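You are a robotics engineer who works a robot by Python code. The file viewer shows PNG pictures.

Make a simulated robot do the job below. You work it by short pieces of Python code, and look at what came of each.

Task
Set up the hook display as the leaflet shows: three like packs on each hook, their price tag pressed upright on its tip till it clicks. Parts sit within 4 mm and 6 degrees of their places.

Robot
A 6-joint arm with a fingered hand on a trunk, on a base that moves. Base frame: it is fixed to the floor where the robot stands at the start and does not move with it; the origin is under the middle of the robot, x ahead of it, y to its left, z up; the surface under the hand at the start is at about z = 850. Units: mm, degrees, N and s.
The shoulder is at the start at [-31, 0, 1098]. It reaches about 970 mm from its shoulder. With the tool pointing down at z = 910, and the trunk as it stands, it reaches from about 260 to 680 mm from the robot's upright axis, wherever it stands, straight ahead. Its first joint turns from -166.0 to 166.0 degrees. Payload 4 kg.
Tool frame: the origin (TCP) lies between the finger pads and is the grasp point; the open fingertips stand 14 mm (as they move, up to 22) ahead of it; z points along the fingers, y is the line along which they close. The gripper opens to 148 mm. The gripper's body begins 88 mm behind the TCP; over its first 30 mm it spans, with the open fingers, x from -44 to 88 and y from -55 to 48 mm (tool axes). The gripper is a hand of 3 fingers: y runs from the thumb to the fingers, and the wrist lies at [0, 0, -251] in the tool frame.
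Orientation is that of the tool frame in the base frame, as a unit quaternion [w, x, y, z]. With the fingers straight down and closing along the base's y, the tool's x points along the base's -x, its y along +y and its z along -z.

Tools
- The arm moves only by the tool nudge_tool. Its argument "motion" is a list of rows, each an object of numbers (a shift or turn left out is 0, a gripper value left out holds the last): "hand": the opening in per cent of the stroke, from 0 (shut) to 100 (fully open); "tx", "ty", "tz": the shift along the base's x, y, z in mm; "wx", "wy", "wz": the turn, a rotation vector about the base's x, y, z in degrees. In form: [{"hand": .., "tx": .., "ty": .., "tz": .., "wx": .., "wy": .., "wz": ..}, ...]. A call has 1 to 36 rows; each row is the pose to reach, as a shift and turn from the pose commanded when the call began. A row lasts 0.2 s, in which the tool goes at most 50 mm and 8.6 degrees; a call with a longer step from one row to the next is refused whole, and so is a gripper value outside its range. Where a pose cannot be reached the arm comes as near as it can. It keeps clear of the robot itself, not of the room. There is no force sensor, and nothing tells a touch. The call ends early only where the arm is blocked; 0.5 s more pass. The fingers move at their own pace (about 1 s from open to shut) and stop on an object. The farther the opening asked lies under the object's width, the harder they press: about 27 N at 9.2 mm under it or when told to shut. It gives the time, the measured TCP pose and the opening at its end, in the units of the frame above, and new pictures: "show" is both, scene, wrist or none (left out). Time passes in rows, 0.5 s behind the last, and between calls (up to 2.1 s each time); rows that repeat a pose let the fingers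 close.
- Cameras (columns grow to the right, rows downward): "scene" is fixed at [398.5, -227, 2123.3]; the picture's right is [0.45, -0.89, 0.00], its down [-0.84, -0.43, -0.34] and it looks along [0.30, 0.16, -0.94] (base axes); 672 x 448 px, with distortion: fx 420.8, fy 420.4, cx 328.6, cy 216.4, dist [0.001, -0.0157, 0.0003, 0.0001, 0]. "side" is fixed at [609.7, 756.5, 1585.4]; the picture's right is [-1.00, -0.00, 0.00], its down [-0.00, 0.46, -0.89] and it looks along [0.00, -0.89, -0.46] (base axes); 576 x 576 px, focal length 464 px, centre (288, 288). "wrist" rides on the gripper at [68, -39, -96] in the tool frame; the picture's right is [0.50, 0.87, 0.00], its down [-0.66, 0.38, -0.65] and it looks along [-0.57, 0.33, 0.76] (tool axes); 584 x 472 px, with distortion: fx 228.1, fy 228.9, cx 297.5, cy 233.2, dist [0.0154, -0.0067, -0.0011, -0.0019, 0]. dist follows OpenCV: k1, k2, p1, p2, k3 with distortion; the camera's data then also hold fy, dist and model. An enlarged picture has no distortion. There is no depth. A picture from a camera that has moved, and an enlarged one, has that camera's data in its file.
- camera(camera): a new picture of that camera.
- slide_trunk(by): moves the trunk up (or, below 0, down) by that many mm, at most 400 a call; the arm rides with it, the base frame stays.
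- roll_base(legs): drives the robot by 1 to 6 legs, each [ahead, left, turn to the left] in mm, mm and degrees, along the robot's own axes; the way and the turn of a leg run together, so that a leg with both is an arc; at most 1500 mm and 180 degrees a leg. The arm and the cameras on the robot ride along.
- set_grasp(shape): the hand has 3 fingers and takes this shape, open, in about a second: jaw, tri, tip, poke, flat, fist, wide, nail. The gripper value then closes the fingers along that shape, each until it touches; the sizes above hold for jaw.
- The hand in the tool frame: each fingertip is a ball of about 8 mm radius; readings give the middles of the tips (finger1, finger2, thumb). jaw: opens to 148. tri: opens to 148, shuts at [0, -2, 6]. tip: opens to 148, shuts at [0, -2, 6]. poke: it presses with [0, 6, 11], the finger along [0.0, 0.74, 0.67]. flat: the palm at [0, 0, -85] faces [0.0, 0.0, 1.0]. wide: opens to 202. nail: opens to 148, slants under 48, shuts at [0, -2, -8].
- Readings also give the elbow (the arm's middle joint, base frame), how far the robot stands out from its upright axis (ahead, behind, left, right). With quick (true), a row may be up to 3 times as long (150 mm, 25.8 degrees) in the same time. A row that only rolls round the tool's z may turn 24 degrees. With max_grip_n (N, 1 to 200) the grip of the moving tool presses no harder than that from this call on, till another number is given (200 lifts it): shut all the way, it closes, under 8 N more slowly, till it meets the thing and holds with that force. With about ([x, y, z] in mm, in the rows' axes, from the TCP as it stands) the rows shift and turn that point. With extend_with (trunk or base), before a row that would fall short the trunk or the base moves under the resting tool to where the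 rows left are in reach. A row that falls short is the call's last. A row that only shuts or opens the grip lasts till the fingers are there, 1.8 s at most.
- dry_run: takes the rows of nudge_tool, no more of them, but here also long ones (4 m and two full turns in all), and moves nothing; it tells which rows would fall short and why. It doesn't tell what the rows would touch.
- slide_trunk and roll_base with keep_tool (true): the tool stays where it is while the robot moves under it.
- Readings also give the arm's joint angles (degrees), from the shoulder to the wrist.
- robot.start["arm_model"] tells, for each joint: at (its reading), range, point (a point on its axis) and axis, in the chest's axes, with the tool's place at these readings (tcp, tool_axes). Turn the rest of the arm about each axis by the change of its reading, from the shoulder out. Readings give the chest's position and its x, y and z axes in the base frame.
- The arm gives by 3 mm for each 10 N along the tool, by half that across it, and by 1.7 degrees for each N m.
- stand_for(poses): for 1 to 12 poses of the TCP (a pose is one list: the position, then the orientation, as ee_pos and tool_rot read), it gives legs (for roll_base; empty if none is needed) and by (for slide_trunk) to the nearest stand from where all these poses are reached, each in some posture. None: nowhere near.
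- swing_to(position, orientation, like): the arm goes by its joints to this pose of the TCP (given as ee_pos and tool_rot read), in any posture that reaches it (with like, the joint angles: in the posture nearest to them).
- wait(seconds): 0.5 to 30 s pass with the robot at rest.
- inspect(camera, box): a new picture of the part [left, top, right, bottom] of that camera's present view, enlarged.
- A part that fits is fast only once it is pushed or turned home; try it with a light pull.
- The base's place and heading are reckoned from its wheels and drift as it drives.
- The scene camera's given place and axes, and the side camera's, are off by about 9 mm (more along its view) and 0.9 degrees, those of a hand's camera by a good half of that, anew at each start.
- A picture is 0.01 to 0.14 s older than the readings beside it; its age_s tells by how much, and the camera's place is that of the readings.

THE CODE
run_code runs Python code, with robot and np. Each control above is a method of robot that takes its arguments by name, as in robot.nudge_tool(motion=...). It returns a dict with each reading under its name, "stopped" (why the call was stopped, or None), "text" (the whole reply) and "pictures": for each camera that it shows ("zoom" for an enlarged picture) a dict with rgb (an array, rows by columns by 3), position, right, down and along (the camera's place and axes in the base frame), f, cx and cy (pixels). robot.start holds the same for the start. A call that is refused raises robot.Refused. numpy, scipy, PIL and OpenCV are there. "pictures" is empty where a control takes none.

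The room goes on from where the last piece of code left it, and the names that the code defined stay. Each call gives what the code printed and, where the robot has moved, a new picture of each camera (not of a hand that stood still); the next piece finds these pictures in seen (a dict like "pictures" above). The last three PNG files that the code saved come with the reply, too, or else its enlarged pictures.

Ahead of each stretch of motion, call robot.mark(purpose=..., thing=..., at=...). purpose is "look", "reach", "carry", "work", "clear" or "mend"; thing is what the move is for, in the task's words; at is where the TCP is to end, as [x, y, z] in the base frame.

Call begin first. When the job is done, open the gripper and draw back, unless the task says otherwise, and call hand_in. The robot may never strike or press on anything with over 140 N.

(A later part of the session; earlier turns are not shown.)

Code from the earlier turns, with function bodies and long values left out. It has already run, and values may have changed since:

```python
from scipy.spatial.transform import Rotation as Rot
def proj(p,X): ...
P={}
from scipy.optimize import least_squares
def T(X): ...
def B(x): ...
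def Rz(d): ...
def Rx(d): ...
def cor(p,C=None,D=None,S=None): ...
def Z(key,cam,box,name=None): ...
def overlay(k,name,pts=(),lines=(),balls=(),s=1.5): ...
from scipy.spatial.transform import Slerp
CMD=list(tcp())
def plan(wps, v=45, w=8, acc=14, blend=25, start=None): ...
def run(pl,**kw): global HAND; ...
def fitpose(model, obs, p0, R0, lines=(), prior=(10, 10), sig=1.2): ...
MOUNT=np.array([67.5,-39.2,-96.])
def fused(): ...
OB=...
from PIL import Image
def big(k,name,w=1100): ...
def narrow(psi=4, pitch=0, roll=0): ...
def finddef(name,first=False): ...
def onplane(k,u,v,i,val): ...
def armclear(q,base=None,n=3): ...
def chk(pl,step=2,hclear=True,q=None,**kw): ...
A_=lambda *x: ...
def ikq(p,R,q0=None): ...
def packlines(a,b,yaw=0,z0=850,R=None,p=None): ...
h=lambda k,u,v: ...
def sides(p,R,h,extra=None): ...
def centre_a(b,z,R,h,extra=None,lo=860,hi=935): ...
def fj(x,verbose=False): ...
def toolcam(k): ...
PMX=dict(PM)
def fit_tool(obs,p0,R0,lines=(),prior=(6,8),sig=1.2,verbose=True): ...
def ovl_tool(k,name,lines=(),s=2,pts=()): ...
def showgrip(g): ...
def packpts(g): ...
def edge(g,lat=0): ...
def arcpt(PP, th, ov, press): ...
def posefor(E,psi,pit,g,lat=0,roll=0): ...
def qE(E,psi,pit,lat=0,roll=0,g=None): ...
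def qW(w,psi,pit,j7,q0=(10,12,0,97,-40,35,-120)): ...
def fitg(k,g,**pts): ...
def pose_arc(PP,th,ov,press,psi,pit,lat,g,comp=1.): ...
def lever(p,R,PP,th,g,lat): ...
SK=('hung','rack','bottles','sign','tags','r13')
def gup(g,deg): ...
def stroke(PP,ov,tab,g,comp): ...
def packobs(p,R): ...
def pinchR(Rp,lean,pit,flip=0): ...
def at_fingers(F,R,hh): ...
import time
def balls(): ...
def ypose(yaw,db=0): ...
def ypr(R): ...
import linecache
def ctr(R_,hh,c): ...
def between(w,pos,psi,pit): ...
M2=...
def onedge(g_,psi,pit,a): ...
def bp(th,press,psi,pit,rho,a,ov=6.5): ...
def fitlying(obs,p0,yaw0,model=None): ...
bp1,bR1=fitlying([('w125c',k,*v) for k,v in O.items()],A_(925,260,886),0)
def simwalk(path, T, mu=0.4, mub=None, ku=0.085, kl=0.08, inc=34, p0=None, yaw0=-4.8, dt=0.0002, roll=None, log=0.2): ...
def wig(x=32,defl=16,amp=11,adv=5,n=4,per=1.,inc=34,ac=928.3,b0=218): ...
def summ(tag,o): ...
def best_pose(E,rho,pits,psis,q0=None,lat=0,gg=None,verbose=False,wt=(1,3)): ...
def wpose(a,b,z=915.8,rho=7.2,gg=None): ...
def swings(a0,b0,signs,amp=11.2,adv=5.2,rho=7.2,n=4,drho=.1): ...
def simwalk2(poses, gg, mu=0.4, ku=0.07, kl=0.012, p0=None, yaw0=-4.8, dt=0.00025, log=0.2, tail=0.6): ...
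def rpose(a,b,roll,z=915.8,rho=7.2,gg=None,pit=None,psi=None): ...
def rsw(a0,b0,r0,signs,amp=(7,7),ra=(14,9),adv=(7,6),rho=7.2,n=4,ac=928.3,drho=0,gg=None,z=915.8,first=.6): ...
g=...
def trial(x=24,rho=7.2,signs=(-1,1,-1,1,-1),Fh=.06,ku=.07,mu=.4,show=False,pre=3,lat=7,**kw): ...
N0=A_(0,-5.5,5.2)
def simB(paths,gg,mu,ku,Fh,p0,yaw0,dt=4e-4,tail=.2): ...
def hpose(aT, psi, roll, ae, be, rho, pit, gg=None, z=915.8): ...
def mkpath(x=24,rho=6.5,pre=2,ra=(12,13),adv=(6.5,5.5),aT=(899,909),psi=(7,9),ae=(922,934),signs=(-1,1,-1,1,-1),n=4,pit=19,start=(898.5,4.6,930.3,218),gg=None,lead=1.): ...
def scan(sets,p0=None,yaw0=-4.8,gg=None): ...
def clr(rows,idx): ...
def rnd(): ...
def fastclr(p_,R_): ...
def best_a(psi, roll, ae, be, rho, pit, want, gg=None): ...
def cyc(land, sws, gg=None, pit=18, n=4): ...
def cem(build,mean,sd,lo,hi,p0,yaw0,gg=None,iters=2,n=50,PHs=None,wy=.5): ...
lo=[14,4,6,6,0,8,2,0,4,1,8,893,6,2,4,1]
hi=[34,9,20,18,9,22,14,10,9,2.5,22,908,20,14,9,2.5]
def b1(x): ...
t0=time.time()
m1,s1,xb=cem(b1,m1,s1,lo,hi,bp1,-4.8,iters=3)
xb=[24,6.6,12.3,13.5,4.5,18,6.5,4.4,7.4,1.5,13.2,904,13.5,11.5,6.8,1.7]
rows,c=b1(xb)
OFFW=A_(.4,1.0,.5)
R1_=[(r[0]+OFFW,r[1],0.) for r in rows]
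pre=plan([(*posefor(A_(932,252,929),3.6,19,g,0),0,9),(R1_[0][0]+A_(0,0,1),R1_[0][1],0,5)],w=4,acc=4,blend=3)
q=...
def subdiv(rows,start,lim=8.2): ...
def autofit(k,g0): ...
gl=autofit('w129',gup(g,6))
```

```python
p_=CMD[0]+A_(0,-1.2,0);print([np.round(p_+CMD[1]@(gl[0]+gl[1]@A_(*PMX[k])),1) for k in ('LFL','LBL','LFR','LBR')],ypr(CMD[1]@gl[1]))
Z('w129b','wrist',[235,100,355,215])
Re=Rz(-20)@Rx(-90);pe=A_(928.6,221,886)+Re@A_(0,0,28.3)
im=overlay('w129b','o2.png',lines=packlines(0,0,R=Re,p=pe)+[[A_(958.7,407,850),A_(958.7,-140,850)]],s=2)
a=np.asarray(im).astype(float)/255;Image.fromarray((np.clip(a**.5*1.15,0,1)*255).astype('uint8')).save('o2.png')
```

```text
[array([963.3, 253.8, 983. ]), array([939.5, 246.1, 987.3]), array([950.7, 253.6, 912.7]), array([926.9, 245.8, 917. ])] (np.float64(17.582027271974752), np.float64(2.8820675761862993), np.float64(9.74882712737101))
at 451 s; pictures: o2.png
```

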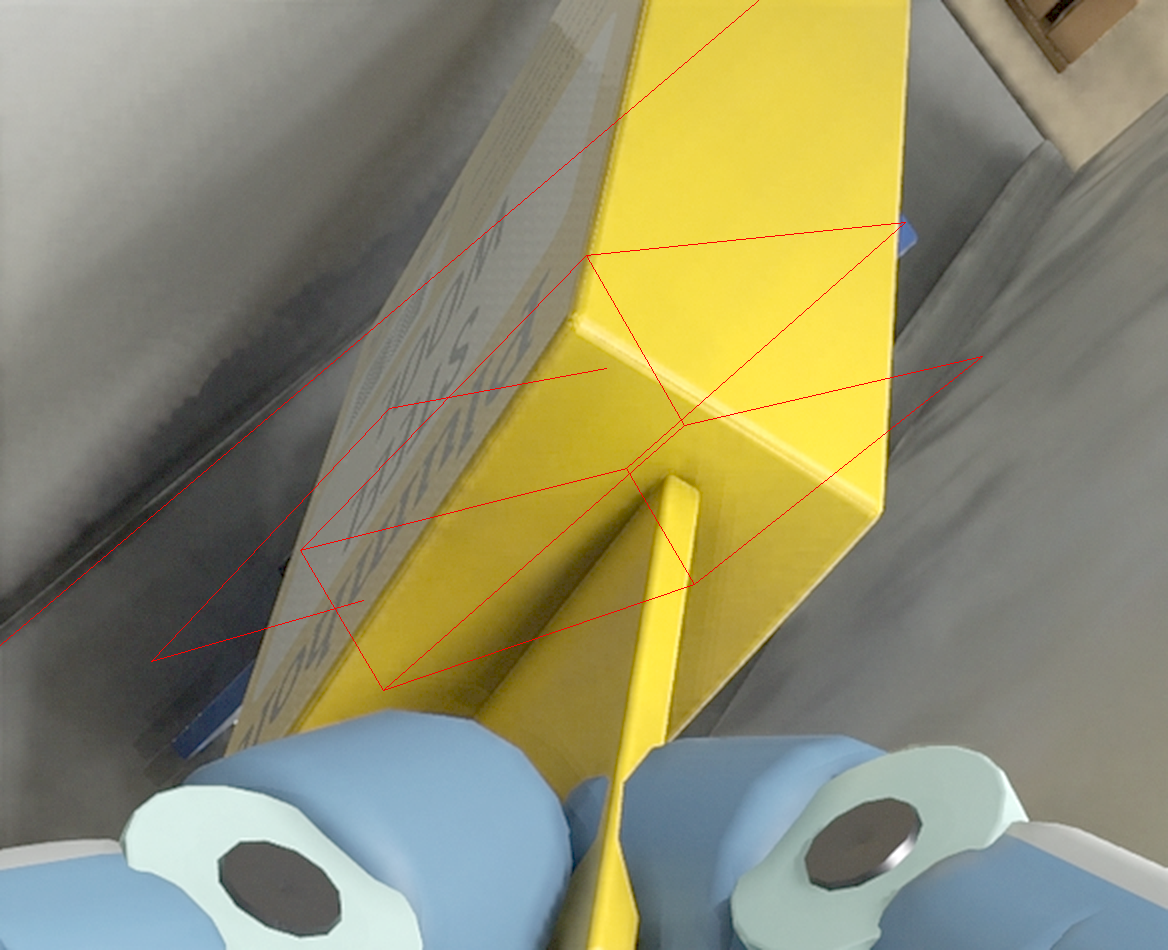

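```python
def fitsaw(obs,x0):
    def pose(x):
        R=Rz(x[2])@Rx(-90-x[3]);return A_(x[0],x[1],850)-R@A_(0,35.9,-28.3),R
    def f(x):
        p,R=pose(x);r=[[(x[3]-3)/4]]
        for k,nm,u,v in obs:
            kk,uu,vv=h(k,u,v);r.append((proj(cor(P[kk]),B(p+R@A_(*M2[nm])))[0]-[uu+.5,vv+.5])/1.5)
        return np.concatenate(r)
    s=least_squares(f,x0,loss='soft_l1');print('pivot a,b,yaw,rock',np.round(s.x,1),'rms',round(np.sqrt(np.mean(s.fun**2))*1.5,2),'sd',np.round(np.sqrt(np.diag(np.linalg.inv(s.jac.T@s.jac))),1));return pose(s.x)
pe,Re=fitsaw([('w129b','f3',917,237),('w129b','e2',173,742),('w129b','e1',185,757),('w129b','b5',279,570)],[928,219,-5,3])
im=overlay('w129b','o2.png',lines=packlines(0,0,R=Re,p=pe),s=2)
gm=fitg('w129',gl,LFL=(601,134),LBL=(715,222),BFL=(537,427),BBL=(698,523),tabL=(593,511),TL=(555,764),LFR=(425,440))
print([np.round(p_+CMD[1]@(gm[0]+gm[1]@A_(*PMX[k])),1) for k in ('LFL','LBL','LFR','LBR')],ypr(CMD[1]@gm[1]))
```

```text
pivot a,b,yaw,rock [928.4 224.9  -5.5   2.1] rms 0.63 sd [0.2 0.4 0.3 0.4]
in hand [-17.1  -6.7  16.9] dx [ 0.  -0.5 -0.8  0.1 -0.1  0.5] rms 1.01 sd [0.4 0.5 1.  0.3 0.3 0.7]
axis in hand: up(+x) 15.5 deg, to thumb 0.8 deg; roll -2.1 nip in pack [ 3.3 19.7  6.8] far low edge [-20.   -9.8 140.4] far top edge [ 49.1  -6.7 121.2]
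[array([963.2, 254.5, 983.2]), array([939.3, 246.7, 987.3]), array([951.1, 254.5, 912.8]), array([927.3, 246.7, 916.9])] (np.float64(17.51927238705704), np.float64(2.9583501997657193), np.float64(9.234854495093629))
at 451 s; pictures: o2.png
```

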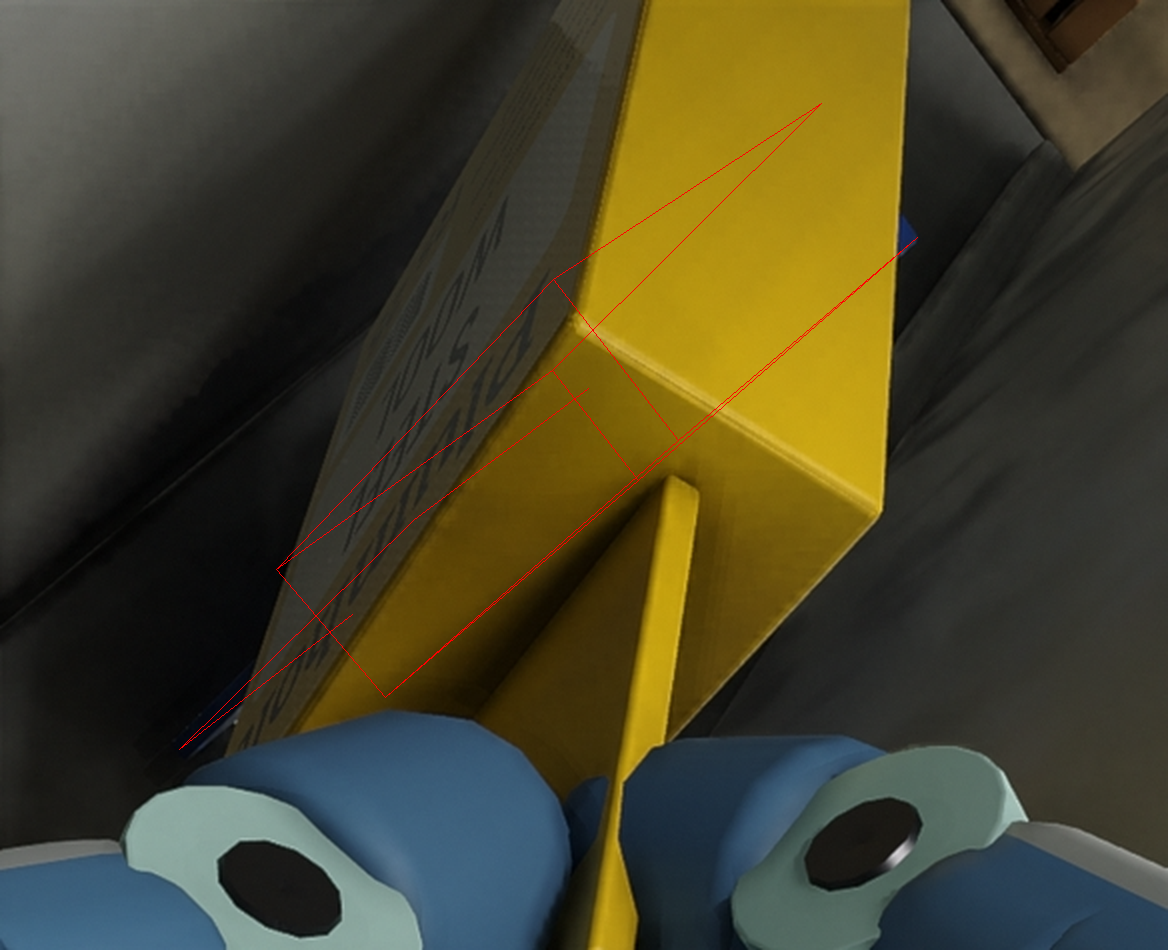

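```python
fitsaw([('w127d','f4',482,275),('w127d','f3',808,530)],[928,219,-5,6])
print(finddef('toolcam')[-1][1]);print(finddef('cor')[-1][1]);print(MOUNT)
O=dict(LFL=(601,134),LBL=(715,222),BFL=(537,427),BBL=(698,523),tabL=(593,511),TL=(555,764),LFR=(425,440))
pw,Rw=fitpose(PMX,{k:[h('w129',*v)] for k,v in O.items()},p_+CMD[1]@gm[0],CMD[1]@gm[1],prior=(2,5))
print([np.round(pw+Rw@A_(*PMX[k]),1) for k in ('LFL','LBL','LFR','LBR')],ypr(Rw));showgrip((CMD[1].T@(pw-p_),CMD[1].T@Rw))
```

```text
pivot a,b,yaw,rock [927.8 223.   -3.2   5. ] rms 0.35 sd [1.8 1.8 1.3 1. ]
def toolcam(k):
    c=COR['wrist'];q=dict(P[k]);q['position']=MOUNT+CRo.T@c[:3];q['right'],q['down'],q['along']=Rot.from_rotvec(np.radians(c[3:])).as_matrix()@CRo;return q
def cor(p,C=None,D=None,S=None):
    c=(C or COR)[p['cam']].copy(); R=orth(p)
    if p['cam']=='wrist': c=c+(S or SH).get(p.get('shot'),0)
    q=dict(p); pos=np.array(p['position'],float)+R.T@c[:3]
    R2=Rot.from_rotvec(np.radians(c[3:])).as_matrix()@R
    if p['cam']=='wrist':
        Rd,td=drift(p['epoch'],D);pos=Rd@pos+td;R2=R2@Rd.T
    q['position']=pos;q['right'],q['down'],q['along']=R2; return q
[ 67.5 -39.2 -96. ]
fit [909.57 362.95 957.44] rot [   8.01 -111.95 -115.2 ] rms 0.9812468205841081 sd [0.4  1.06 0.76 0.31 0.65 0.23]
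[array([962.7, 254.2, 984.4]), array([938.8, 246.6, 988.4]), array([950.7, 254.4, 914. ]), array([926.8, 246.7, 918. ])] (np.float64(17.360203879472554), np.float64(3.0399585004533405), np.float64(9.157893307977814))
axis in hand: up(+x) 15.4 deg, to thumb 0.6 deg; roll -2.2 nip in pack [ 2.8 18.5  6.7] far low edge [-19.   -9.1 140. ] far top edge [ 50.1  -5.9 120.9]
at 451 s; pictures: none, as the robot has not moved
```

```python
n=0
for k,v in sorted(linecache.cache.items(),key=lambda x:(len(x[0]),x[0])):
    if k.startswith('code'):
        for l in v[2]:
            if ('958.' in l or "OB['wall']=" in l or "'wall':" in l) and n<8: print(k,l.strip()[:420]);n+=1
Z('w129e','wrist',[290,55,350,115],'o1.png');big('w129e','o1.png',1100)
Z('w129f','wrist',[150,170,260,260]);im=overlay('w129f','o2.png',lines=[[A_(958.7,407,850),A_(958.7,100,850)],[A_(964,407,850),A_(964,100,850)]],s=2)
a=np.asarray(im).astype(float)/255;Image.fromarray((np.clip(a**.5*1.15,0,1)*255).astype('uint8')).save('o2.png')
```

```text
code158 OB={'wall':lambda X:959-X[:,0],'panel':lambda X:box(X,[864,-116,850],[869.5,383,1158]),'post':lambda X:box(X,[806,377,850],[872,385,1113]),
code215 OB['wall']=lambda X:958.7-X[:,0]
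code259 overlay('w116','o1.png',lines=packlines(0,0,R=yR1,p=yp1)+[[A_(958.7,407,850),A_(958.7,200,850)],[A_(958.7,407,850),A_(800,407,850)],[A_(871.2,385,856),A_(871.2,385,1100)]],s=2)
code266 overlay('w118','o1.png',lines=packlines(0,0,R=yR2,p=yp2)+[[A_(958.7,407,850),A_(958.7,200,850)],[A_(958.7,407,850),A_(850,407,850)],[A_(871.2,385,856),A_(871.2,385,950)]],s=2)
code289 pw=X[:,0:1]-958.7;pp_=871.2-X[:,0:1]
code296 pw=X[:,0:1]-958.7;pp_=871.2-X[:,0:1]
code302 src2=src.replace("        ve=ve+dt*(Fe-K@","        ow=max(e[0]+12.9*d2[0],e[0]+12.9*d2[0]+upa)-958.7\n        if ow>0: fw=max(3*ow+.004*ve[0],0);vt=ve*[0,1,1];Fe=Fe+A_(-fw,0,0)-mu*fw*vt/max(np.sqrt(vt@vt),15.)\n        ve=ve+dt*(Fe-K@").replace("d2=-Rs[j][:,1]\n","d2=-Rs[j][:,1];upa=(Rs[j]@gup(gg,6)[1][:,1])[0]*71.8\n")
code303 pw=X[...,0:1]-958.7;pq=871.2-X[...,0:1];f1=np.maximum(kn*pw+cn*V[...,0:1],0)*(pw>0);f2=np.maximum(kn*pq-cn*V[...,0:1],0)*(pq>0);sw,F2=fr(sw,V*[0,1,1],(f1+f2)*M2_);F2[...,0:1]+=f2-f1;F+=F2
at 451 s; pictures: o1.png, o2.png
```

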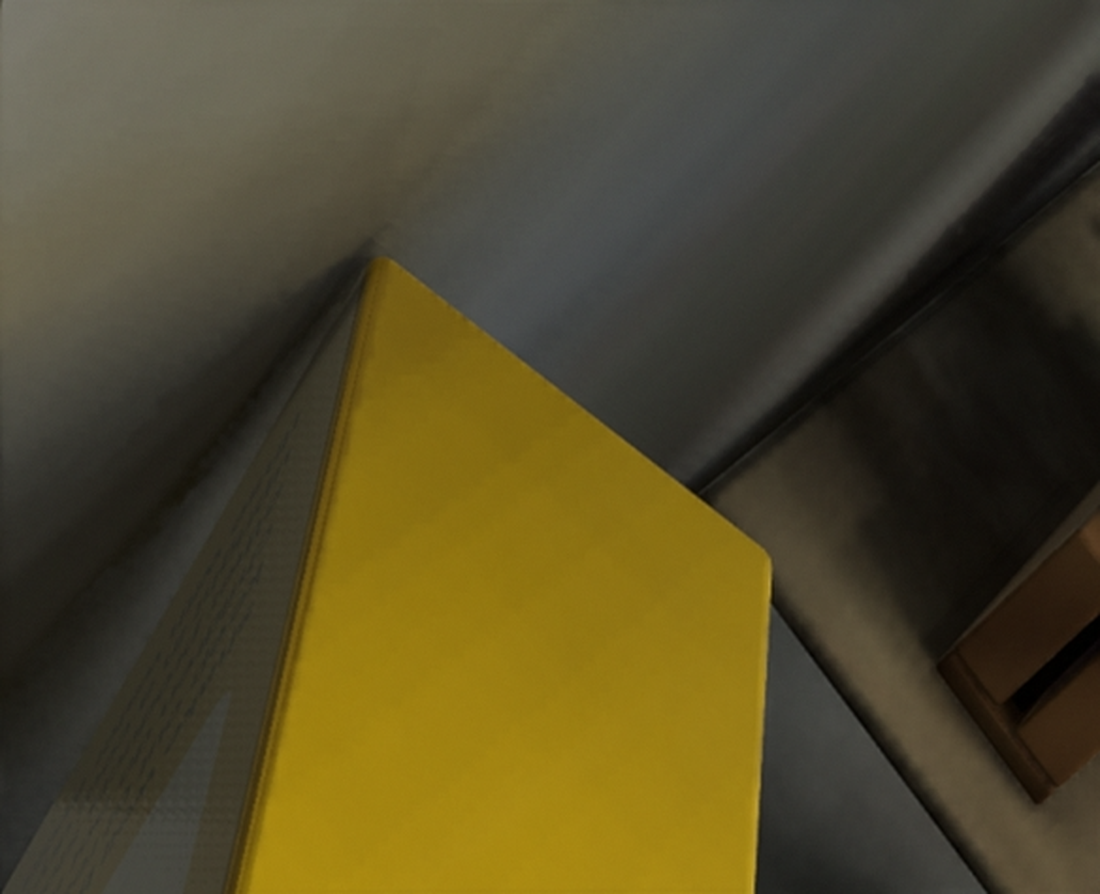

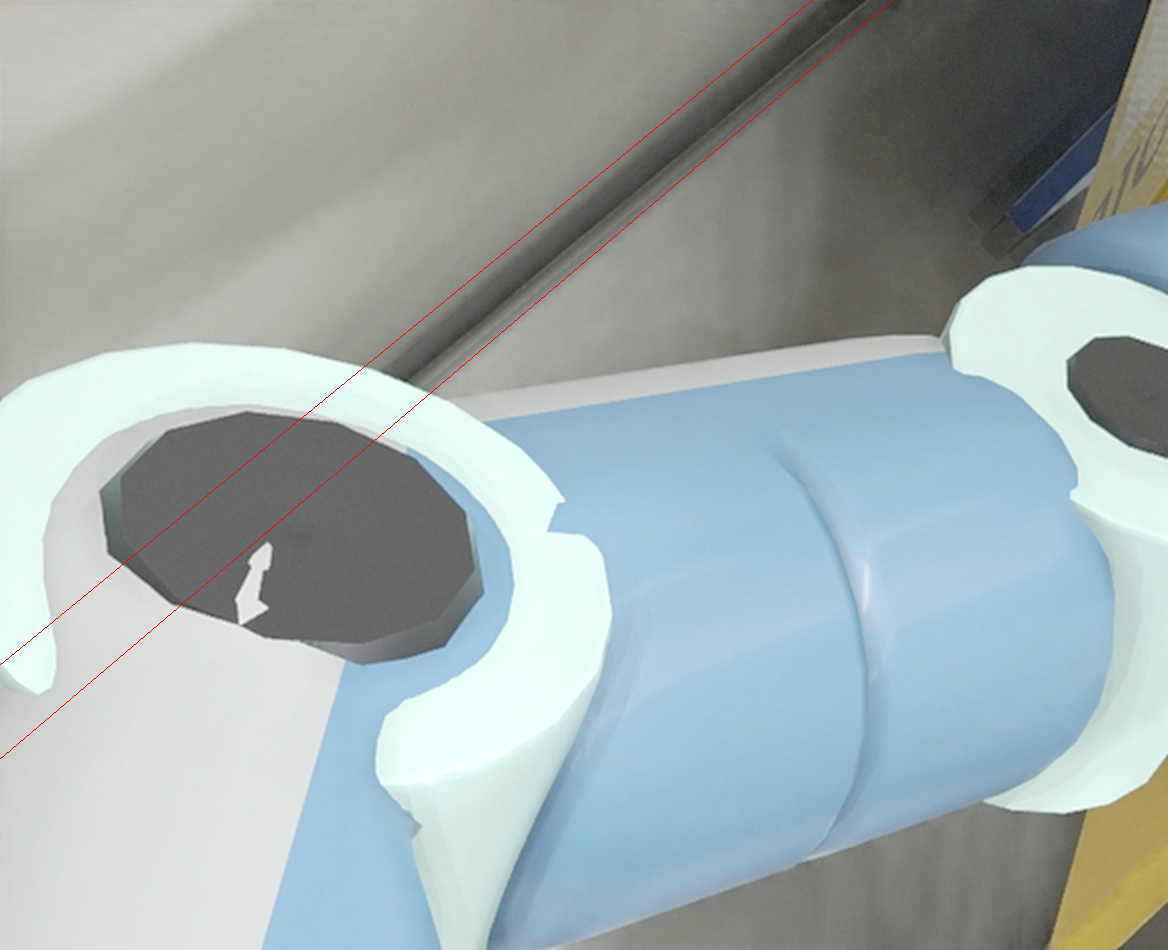

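```python
print('plate near corner',onplane(*h('w125',282,903),2,856),onplane(*h('w127',360,935),2,856))
print('far plate corner',onplane(*h('w127d',1123,170),2,856),onplane(*h('w129b',1045,140),2,856),onplane(*h('w128c',890,203),2,856),onplane(*h('w126c',955,88),2,856),onplane(*h('w125',668,38),2,856))
print('bench far corner',onplane(*h('w128c',703,50),2,850))
for k,pts in (('w125c',{'e2':(363,843,856.2),'e1':(375,851,856.2),'b5':(416,652,850),'b4':(537,398,921.8),'f4':(758,101,921.8)}),('w129b',{'e2':(173,742,854.6),'e1':(185,757,854.6),'b5':(279,570,850),'f3':(917,237,925)})):
    print(k,{n:np.round(onplane(*h(k,u,v),2,z),1).tolist() for n,(u,v,z) in pts.items()},np.round(T(cor(P[k])['position']),1))
```

```text
plate near corner [883.18 386.59 856.  ] [883.13 387.4  856.  ]
far plate corner [ 881.06 -119.33  856.  ] [ 879.84 -129.67  856.  ] [ 880.01 -123.42  856.  ] [ 880.83 -123.42  856.  ] [ 883.39 -110.99  856.  ]
bench far corner [ 955.87 -140.4   850.  ]
w125c {'e2': [933.0, 261.2, 856.2], 'e1': [930.7, 261.5, 856.2], 'b5': [941.1, 215.4, 850.0], 'b4': [940.7, 217.2, 921.8], 'f4': [933.5, 128.8, 921.8]} [ 926.8  453.8 1158. ]
w129b {'e2': [934.0, 268.5, 854.6], 'e1': [931.4, 269.0, 854.6], 'b5': [940.7, 223.2, 850.0], 'f3': [907.5, 140.1, 925.0]} [ 936.   453.1 1058.4]
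at 451 s; pictures: none, as the robot has not moved
```

```python
OB['wall']=lambda X:961.2-X[:,0]
def solve(E,roll,pit,gg,side):
    # hand pose putting the edge at E; side=-1: hand as near the post as fits, +1: as near the wall
    c=[]
    for psi in np.arange(0,22,.25):
        p_,R_=posefor(E,psi,pit,gg,0,roll);cl=fastclr(p_,R_)
        c.append((min(cl,2.5),psi,p_,R_))
    m=max(x[0] for x in c);c=[x for x in c if x[0]>=m-.01];x=c[-1] if side<0 else c[0] if side>0 else c[len(c)//2];return x
for roll in (-12,-10,-8):
    for ae in (918,921,924):
        x=solve(A_(ae,253,914.3),roll,18,gm,0);print(roll,ae,round(x[0],1),x[1],np.round(x[2],1),armclear(ikq(x[2],x[3])[0],n=2))
```

```text
-12 918 1.8 7.0 [897.2 378.3 978.2] [(25.4, 'tap', 'fore'), (46.1, 'wall', 'wrist')]
-12 921 2.0 8.0 [898.  377.9 978.2] [(26.2, 'tap', 'fore'), (49.3, 'wall', 'wrist')]
-12 924 1.9 8.75 [899.4 377.6 978.2] [(26.9, 'tap', 'fore'), (50.9, 'wall', 'wrist')]
-10 918 2.5 6.5 [897.5 378.4 978. ] [(24.0, 'tap', 'wrist'), (43.9, 'wall', 'wrist')]
-10 921 2.5 7.5 [898.3 378.  978. ] [(25.8, 'tap', 'fore'), (47.0, 'wall', 'wrist')]
-10 924 2.5 8.5 [899.2 377.6 978. ] [(26.7, 'tap', 'fore'), (50.1, 'wall', 'wrist')]
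-8 918 2.5 6.0 [897.9 378.6 977.8] [(21.7, 'tap', 'wrist'), (41.6, 'wall', 'wrist')]
-8 921 2.5 7.0 [898.7 378.2 977.8] [(24.7, 'tap', 'wrist'), (44.7, 'wall', 'wrist')]
-8 924 2.5 8.0 [899.5 377.8 977.8] [(26.2, 'tap', 'fore'), (47.9, 'wall', 'wrist')]
at 451 s; pictures: none, as the robot has not moved
```

```python
x=solve(A_(920,253.5,914.3),-12,18,gm,0)
pl=plan([(x[2]+A_(0,1,0),x[3],0)],v=4,w=2,acc=2);print(len(pl));run(pl)
gl=autofit('w130',gm)
Z('w130b','wrist',[225,50,365,235]);im=overlay('w130b','o2.png',lines=packlines(0,0,R=Re,p=pe),s=2)
a=np.asarray(im).astype(float)/255;Image.fromarray((np.clip(a**.6*1.1,0,1)*255).astype('uint8')).save('o2.png')
```

```text
5
t 452.4 rows 5 tcp [896.42 378.64 977.6 ] err [-1.14 -0.83 -0.6 ] [-0.3   0.06  0.36] gap 5.4 tips [[3.8, 2.2, 6.3], [-5.5, 2.0, 5.3], [-0.6, -10.9, 4.1]] q [   6.   56.    0.   60.  -82.   68. -161.]
axis in hand: up(+x) 16.7 deg, to thumb 4.9 deg; roll -0.4 nip in pack [ 3.  19.7  6.9] far low edge [-17.3 -18.  140.2] far top edge [ 51.4 -15.6 119.7]
read-CMD [-1.14 -0.83 -0.6 ] cam-CMD [-0.04 -2.45  0.36]
edge [927.96 253.98 915.08]
at 452 s; pictures: scene, wrist, side, o1.png, o2.png
```

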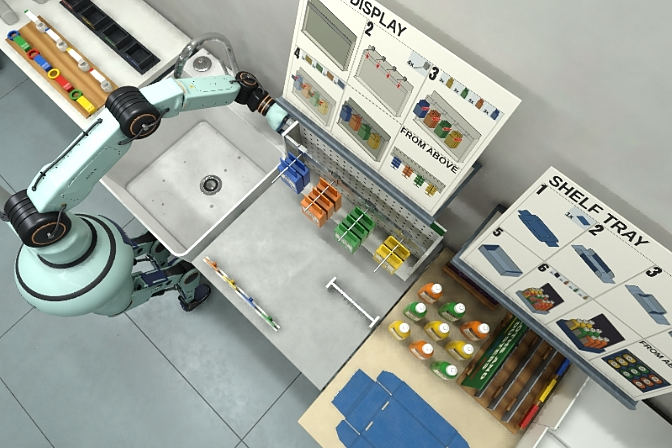

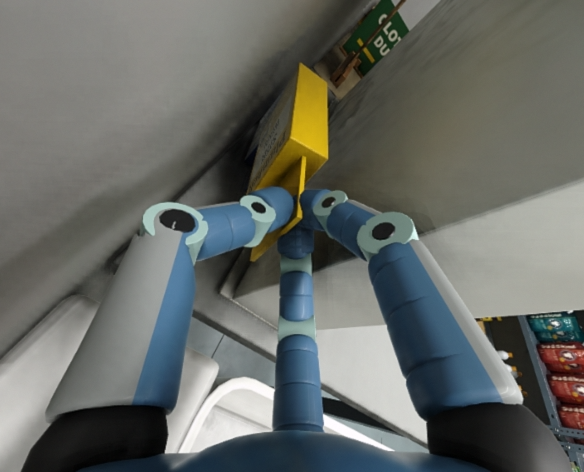

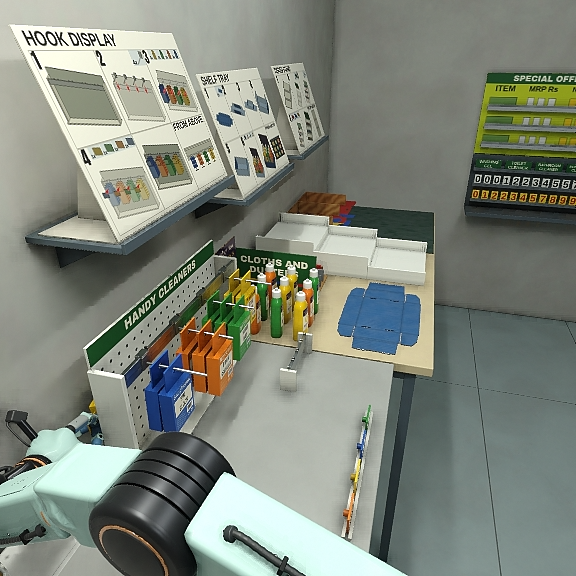

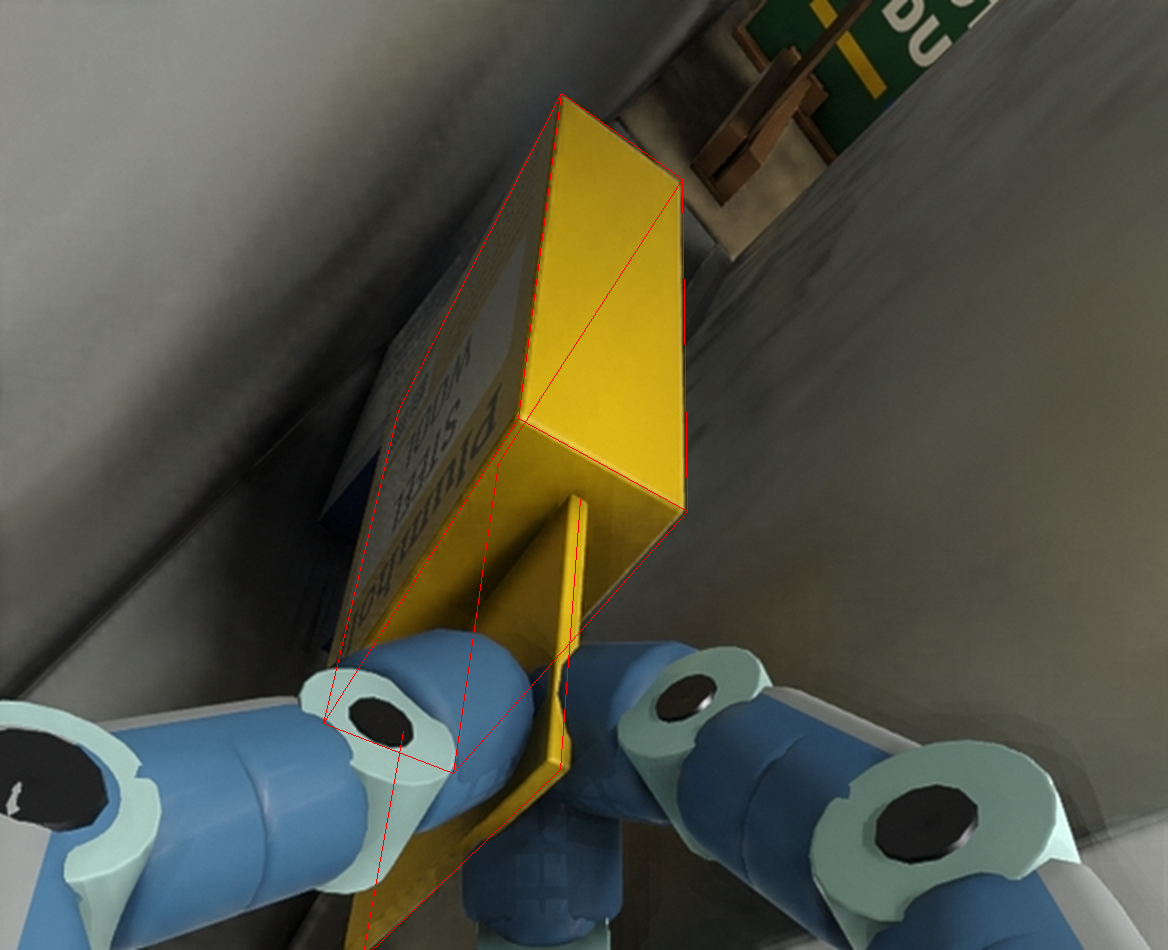

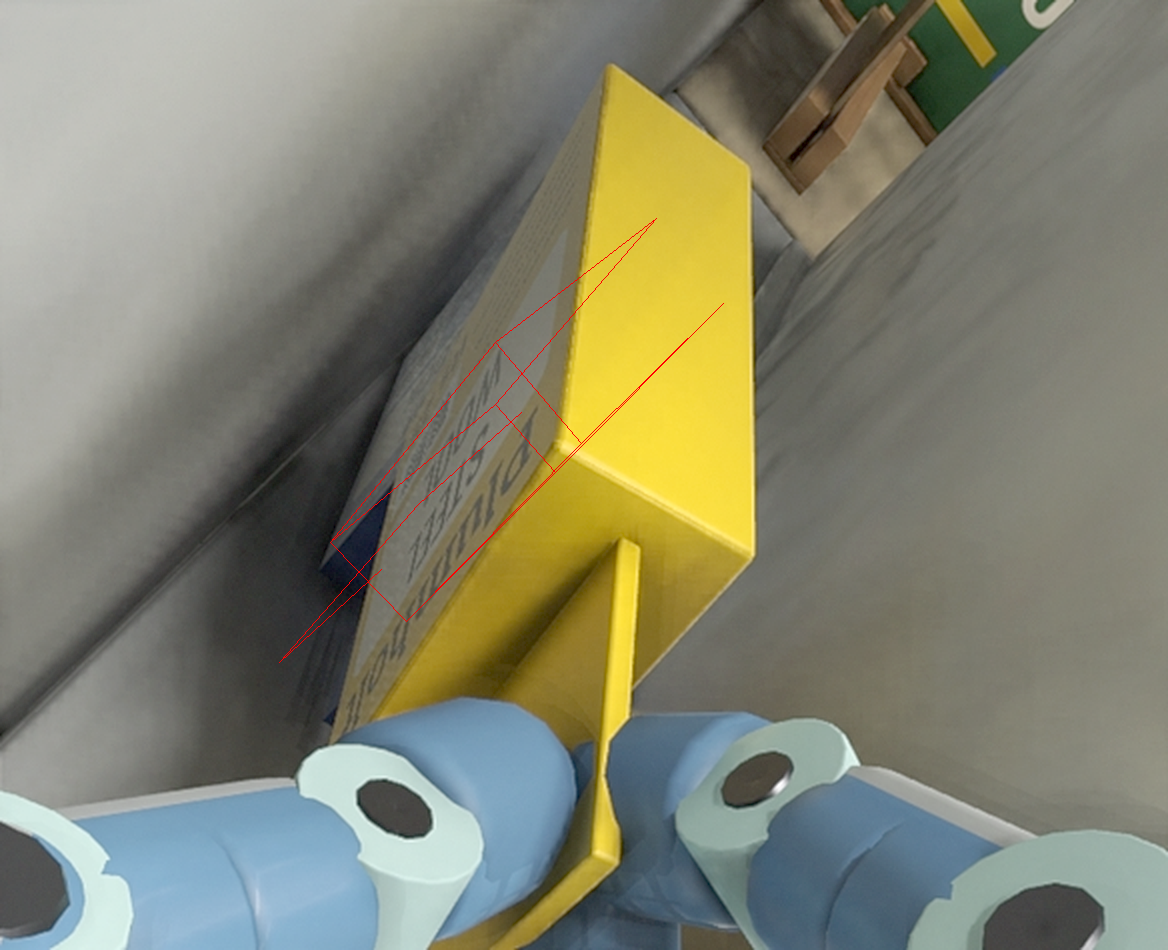

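```python
M2['f5']=(12.7,35.7,-118)
pe,Re=fitsaw([('w130b','b5',321,566),('w130b','f5',405,353),('w130b','e2',325,720)],[928,228,11,2])
print('far plate corner',onplane(*h('w130b',790,238),2,856),'far corner of pack',pe+Re@A_(12.9,35.9,-118.2))
a0=pe+Re@A_(0,-29.8,-28.3);E=A_(927.96,253.98,915.08);d2=-(CMD[1]@gl[1])[:,0];print('x,lat',np.linalg.lstsq(np.c_[Re[:,2],-d2],E-a0,rcond=None)[0])
```

```text
pivot a,b,yaw,rock [926.4 230.3  13.2   0.8] rms 0.81 sd [0.5 0.7 0.5 0.6]
far plate corner [ 882.53 -122.42  856.  ] far corner of pack [959.46 145.68 851.29]
x,lat [21.4  -6.86]
at 452 s; pictures: none, as the robot has not moved
```

```python
def swing(aT,psi,roll,adv,dz=0,pit=None,gg=None,lat=7,n=5,lead=1.25,check=True):
    # from the present hand pose to (aT,psi,roll); the contact point keeps its height and comes back by adv
    global HS
    gg=gg or gl;C0=CMD[0]+CMD[1]@edge(gg,lat);S0_=np.array([CMD[0][0],*HS]);S1=np.array([aT,psi,roll,HS[2] if pit is None else pit]);rows=[]
    for i in range(1,n+1):
        t=min(1,i/n*lead);w=.65*t+.35*(.5-.5*np.cos(np.pi*t));u=S0_+(S1-S0_)*w;R_=narrow(u[1],u[3],u[2]);p_=C0+A_(0,adv,dz)*i/n-R_@edge(gg,lat);p_[0]=u[0];rows.append((p_,R_,0.))
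    if check: chk(rows,2,skip=SK)
    return rows,list(S1[1:])
HS=[x[1],-12,18]
rows,hs1=swing(908,8,11,7.4,dz=-.5);print(HS,[np.round(r[0]+r[1]@edge(gl,0),1) for r in rows])
run(rows);HS=hs1
gl=autofit('w131',gl)
def look(k,pe,Re):
    Z(k,'wrist',[225,40,365,235]);im=overlay(k,'o2.png',lines=packlines(0,0,R=Re,p=pe),s=2)
    a=np.asarray(im).astype(float)/255;Image.fromarray((np.clip(a**.6*1.1,0,1)*255).astype('uint8')).save('o2.png')
def bpose(a,b,yaw,rock=0): R=Rz(yaw)@Rx(-90-rock);return A_(a,b,850)-R@A_(0,35.9,-28.3),R
look('w131b',*bpose(926.5,237,-16,1))
```

```text
0 [900. 381. 977.] [   6   57   58  -82   68 -157] 0.0 [(23.7, 'tap', 'fore'), (46.8, 'wall', 'wrist')] [(6.2, 'wall', 'cam'), (6.3, 'post', 'f1')]
2 [906. 384. 975.] [   6   58   56  -81   68 -144] 0.0 [(19.6, 'tap', 'wrist'), (41.7, 'wall', 'wrist')] [(7.1, 'wall', 'thumb'), (7.5, 'post', 'f1')]
4 [908. 387. 974.] [   5   59   56  -81   68 -140] 0.0 [(17.0, 'tap', 'wrist'), (39.8, 'wall', 'wrist')] [(5.3, 'wall', 'thumb'), (9.7, 'post', 'f1')]
[np.float64(7.75), -12, 18] [array([932.7, 256.9, 915.7]), array([938. , 258.2, 916.3]), array([943.1, 259.4, 917. ]), array([946.7, 260.7, 917.4]), array([946.7, 262.2, 917.3])]
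t 453.9 rows 5 tcp [907.1  387.89 972.5 ] err [-0.9   0.77 -1.08] [-0.44  0.17  0.16] gap 5.4 tips [[3.8, 2.2, 6.3], [-5.5, 2.0, 5.3], [-0.6, -10.9, 4.1]] q [   5.   58.    0.   56.  -82.   68. -139.]
axis in hand: up(+x) 17.5 deg, to thumb 3.7 deg; roll -0.3 nip in pack [ 3.  19.7  6.8] far low edge [-15.3 -15.  140.6] far top edge [ 53.1 -13.1 119. ]
read-CMD [-0.9   0.77 -1.08] cam-CMD [ 0.27 -1.32  0.13]
edge [943.23 260.62 918.08]
at 454 s; pictures: scene, wrist, side, o1.png, o2.png
```

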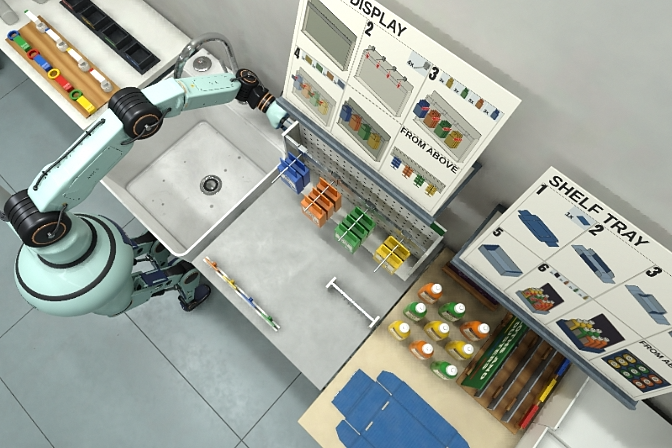

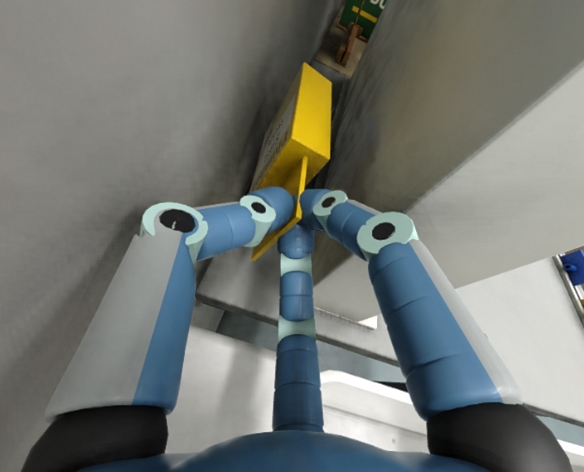

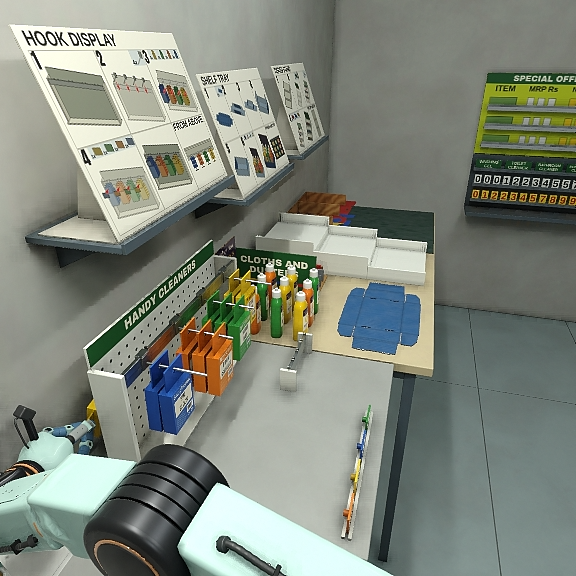

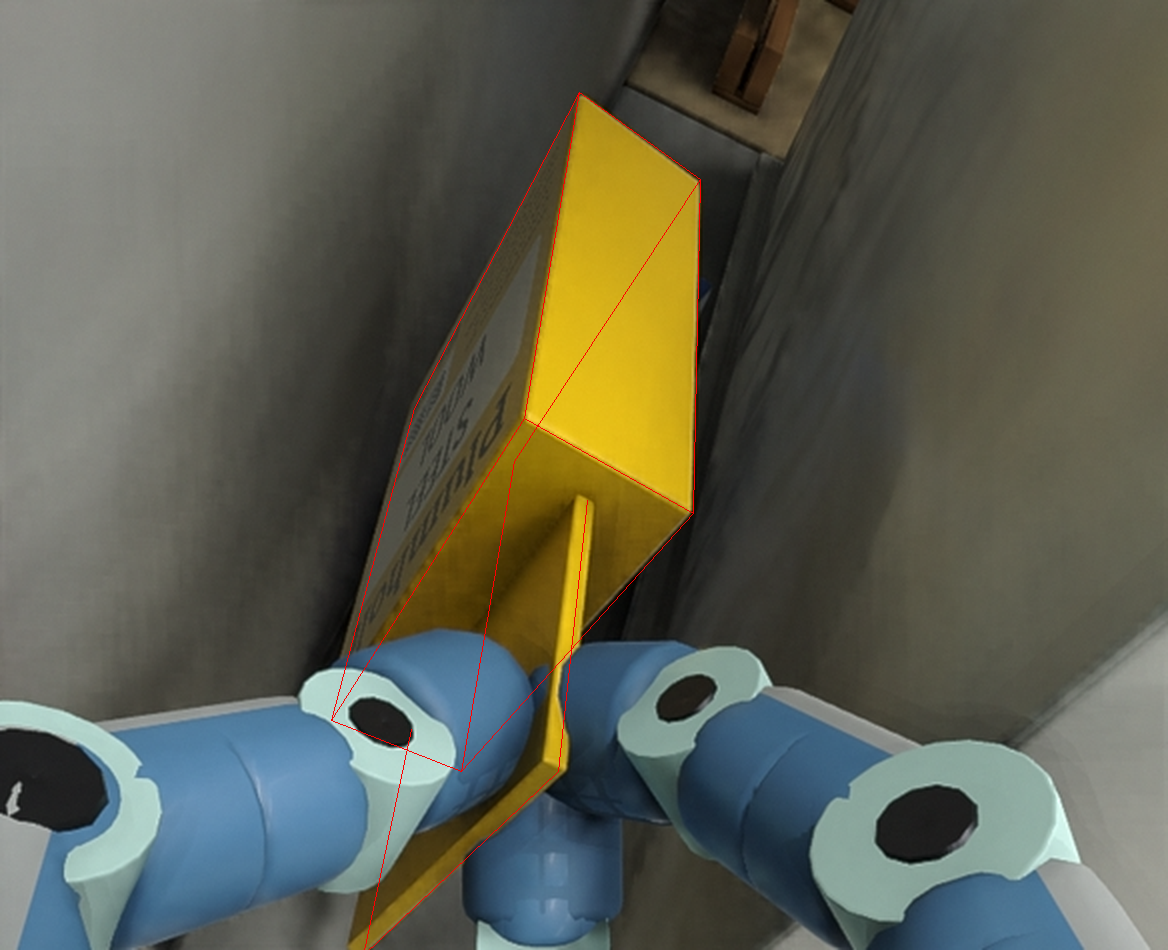

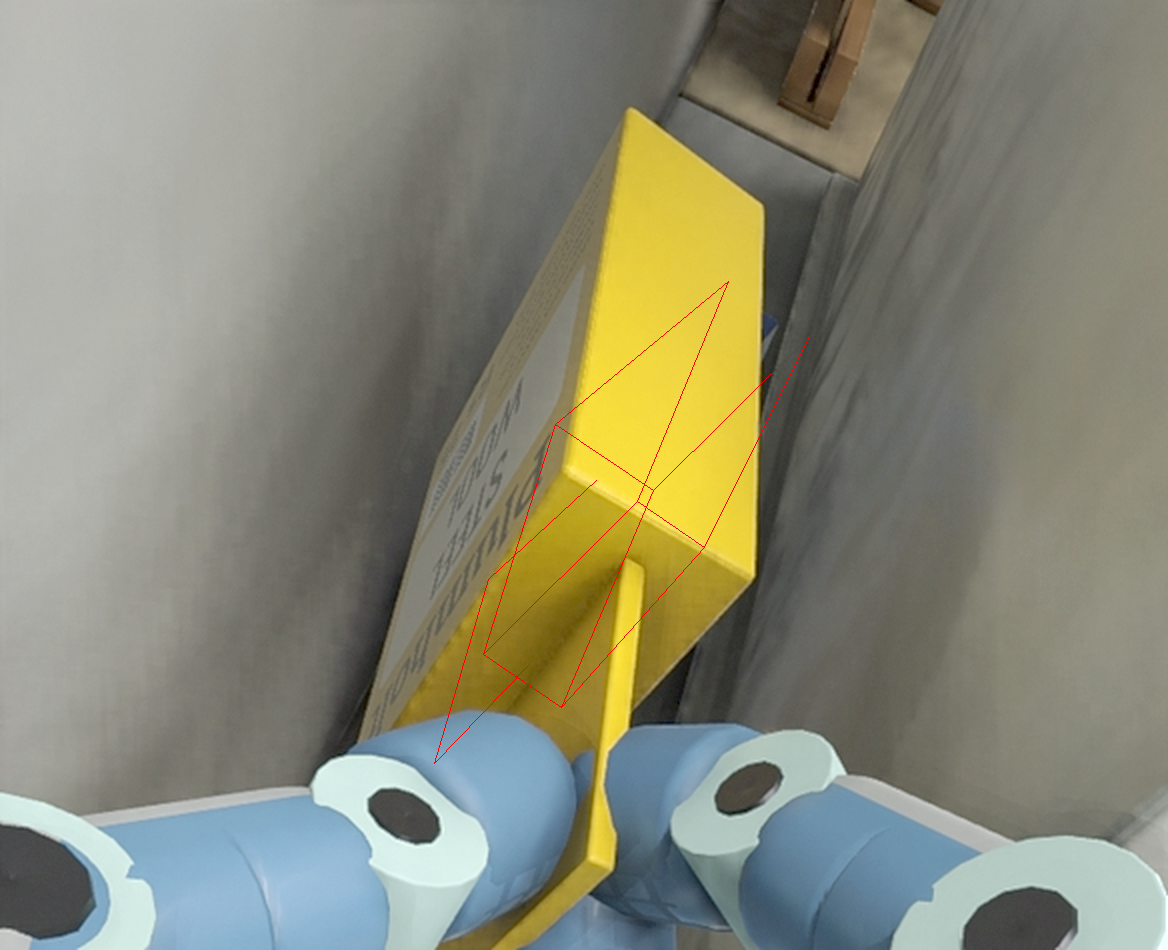

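```python
rows,hs1=swing(896.5,7,-12,8.5,dz=-1.8,lat=8,pit=19)
run(rows);HS=hs1
gl=autofit('w132',gl)
look('w132b',*bpose(926.5,241,13,1))
```

```text
0 [906. 389. 974.] [   5   58   56  -81   69 -144] 0.0 [(18.0, 'tap', 'fore'), (41.2, 'wall', 'wrist')] [(7.2, 'wall', 'thumb'), (10.2, 'post', 'f1')]
2 [899. 392. 977.] [   5   57   58  -80   69 -157] 0.0 [(16.1, 'tap', 'fore'), (45.1, 'wall', 'wrist')] [(6.1, 'wall', 'cam'), (10.8, 'post', 'f1')]
4 [896. 395. 977.] [   5   56   59  -80   69 -162] 0.0 [(13.8, 'tap', 'fore'), (46.6, 'wall', 'wrist')] [(2.3, 'wall', 'cam'), (11.4, 'post', 'f2')]
t 455.1 rows 5 tcp [897.31 393.98 975.9 ] err [ 0.81 -0.97 -0.72] [-0.1   0.02  0.02] gap 5.5 tips [[3.8, 2.2, 6.3], [-5.5, 2.0, 5.3], [-0.6, -10.9, 4.1]] q [   5.   56.    0.   59.  -80.   69. -161.]
axis in hand: up(+x) 18.0 deg, to thumb 5.6 deg; roll 0.8 nip in pack [ 3.2 18.7  7.5] far low edge [-13.  -19.  140.6] far top edge [ 55.3 -17.8 118.4]
read-CMD [ 0.81 -0.97 -0.72] cam-CMD [ 0.09 -1.63 -0.34]
edge [928.26 269.   914.54]
at 455 s; pictures: scene, wrist, side, o1.png, o2.png
```

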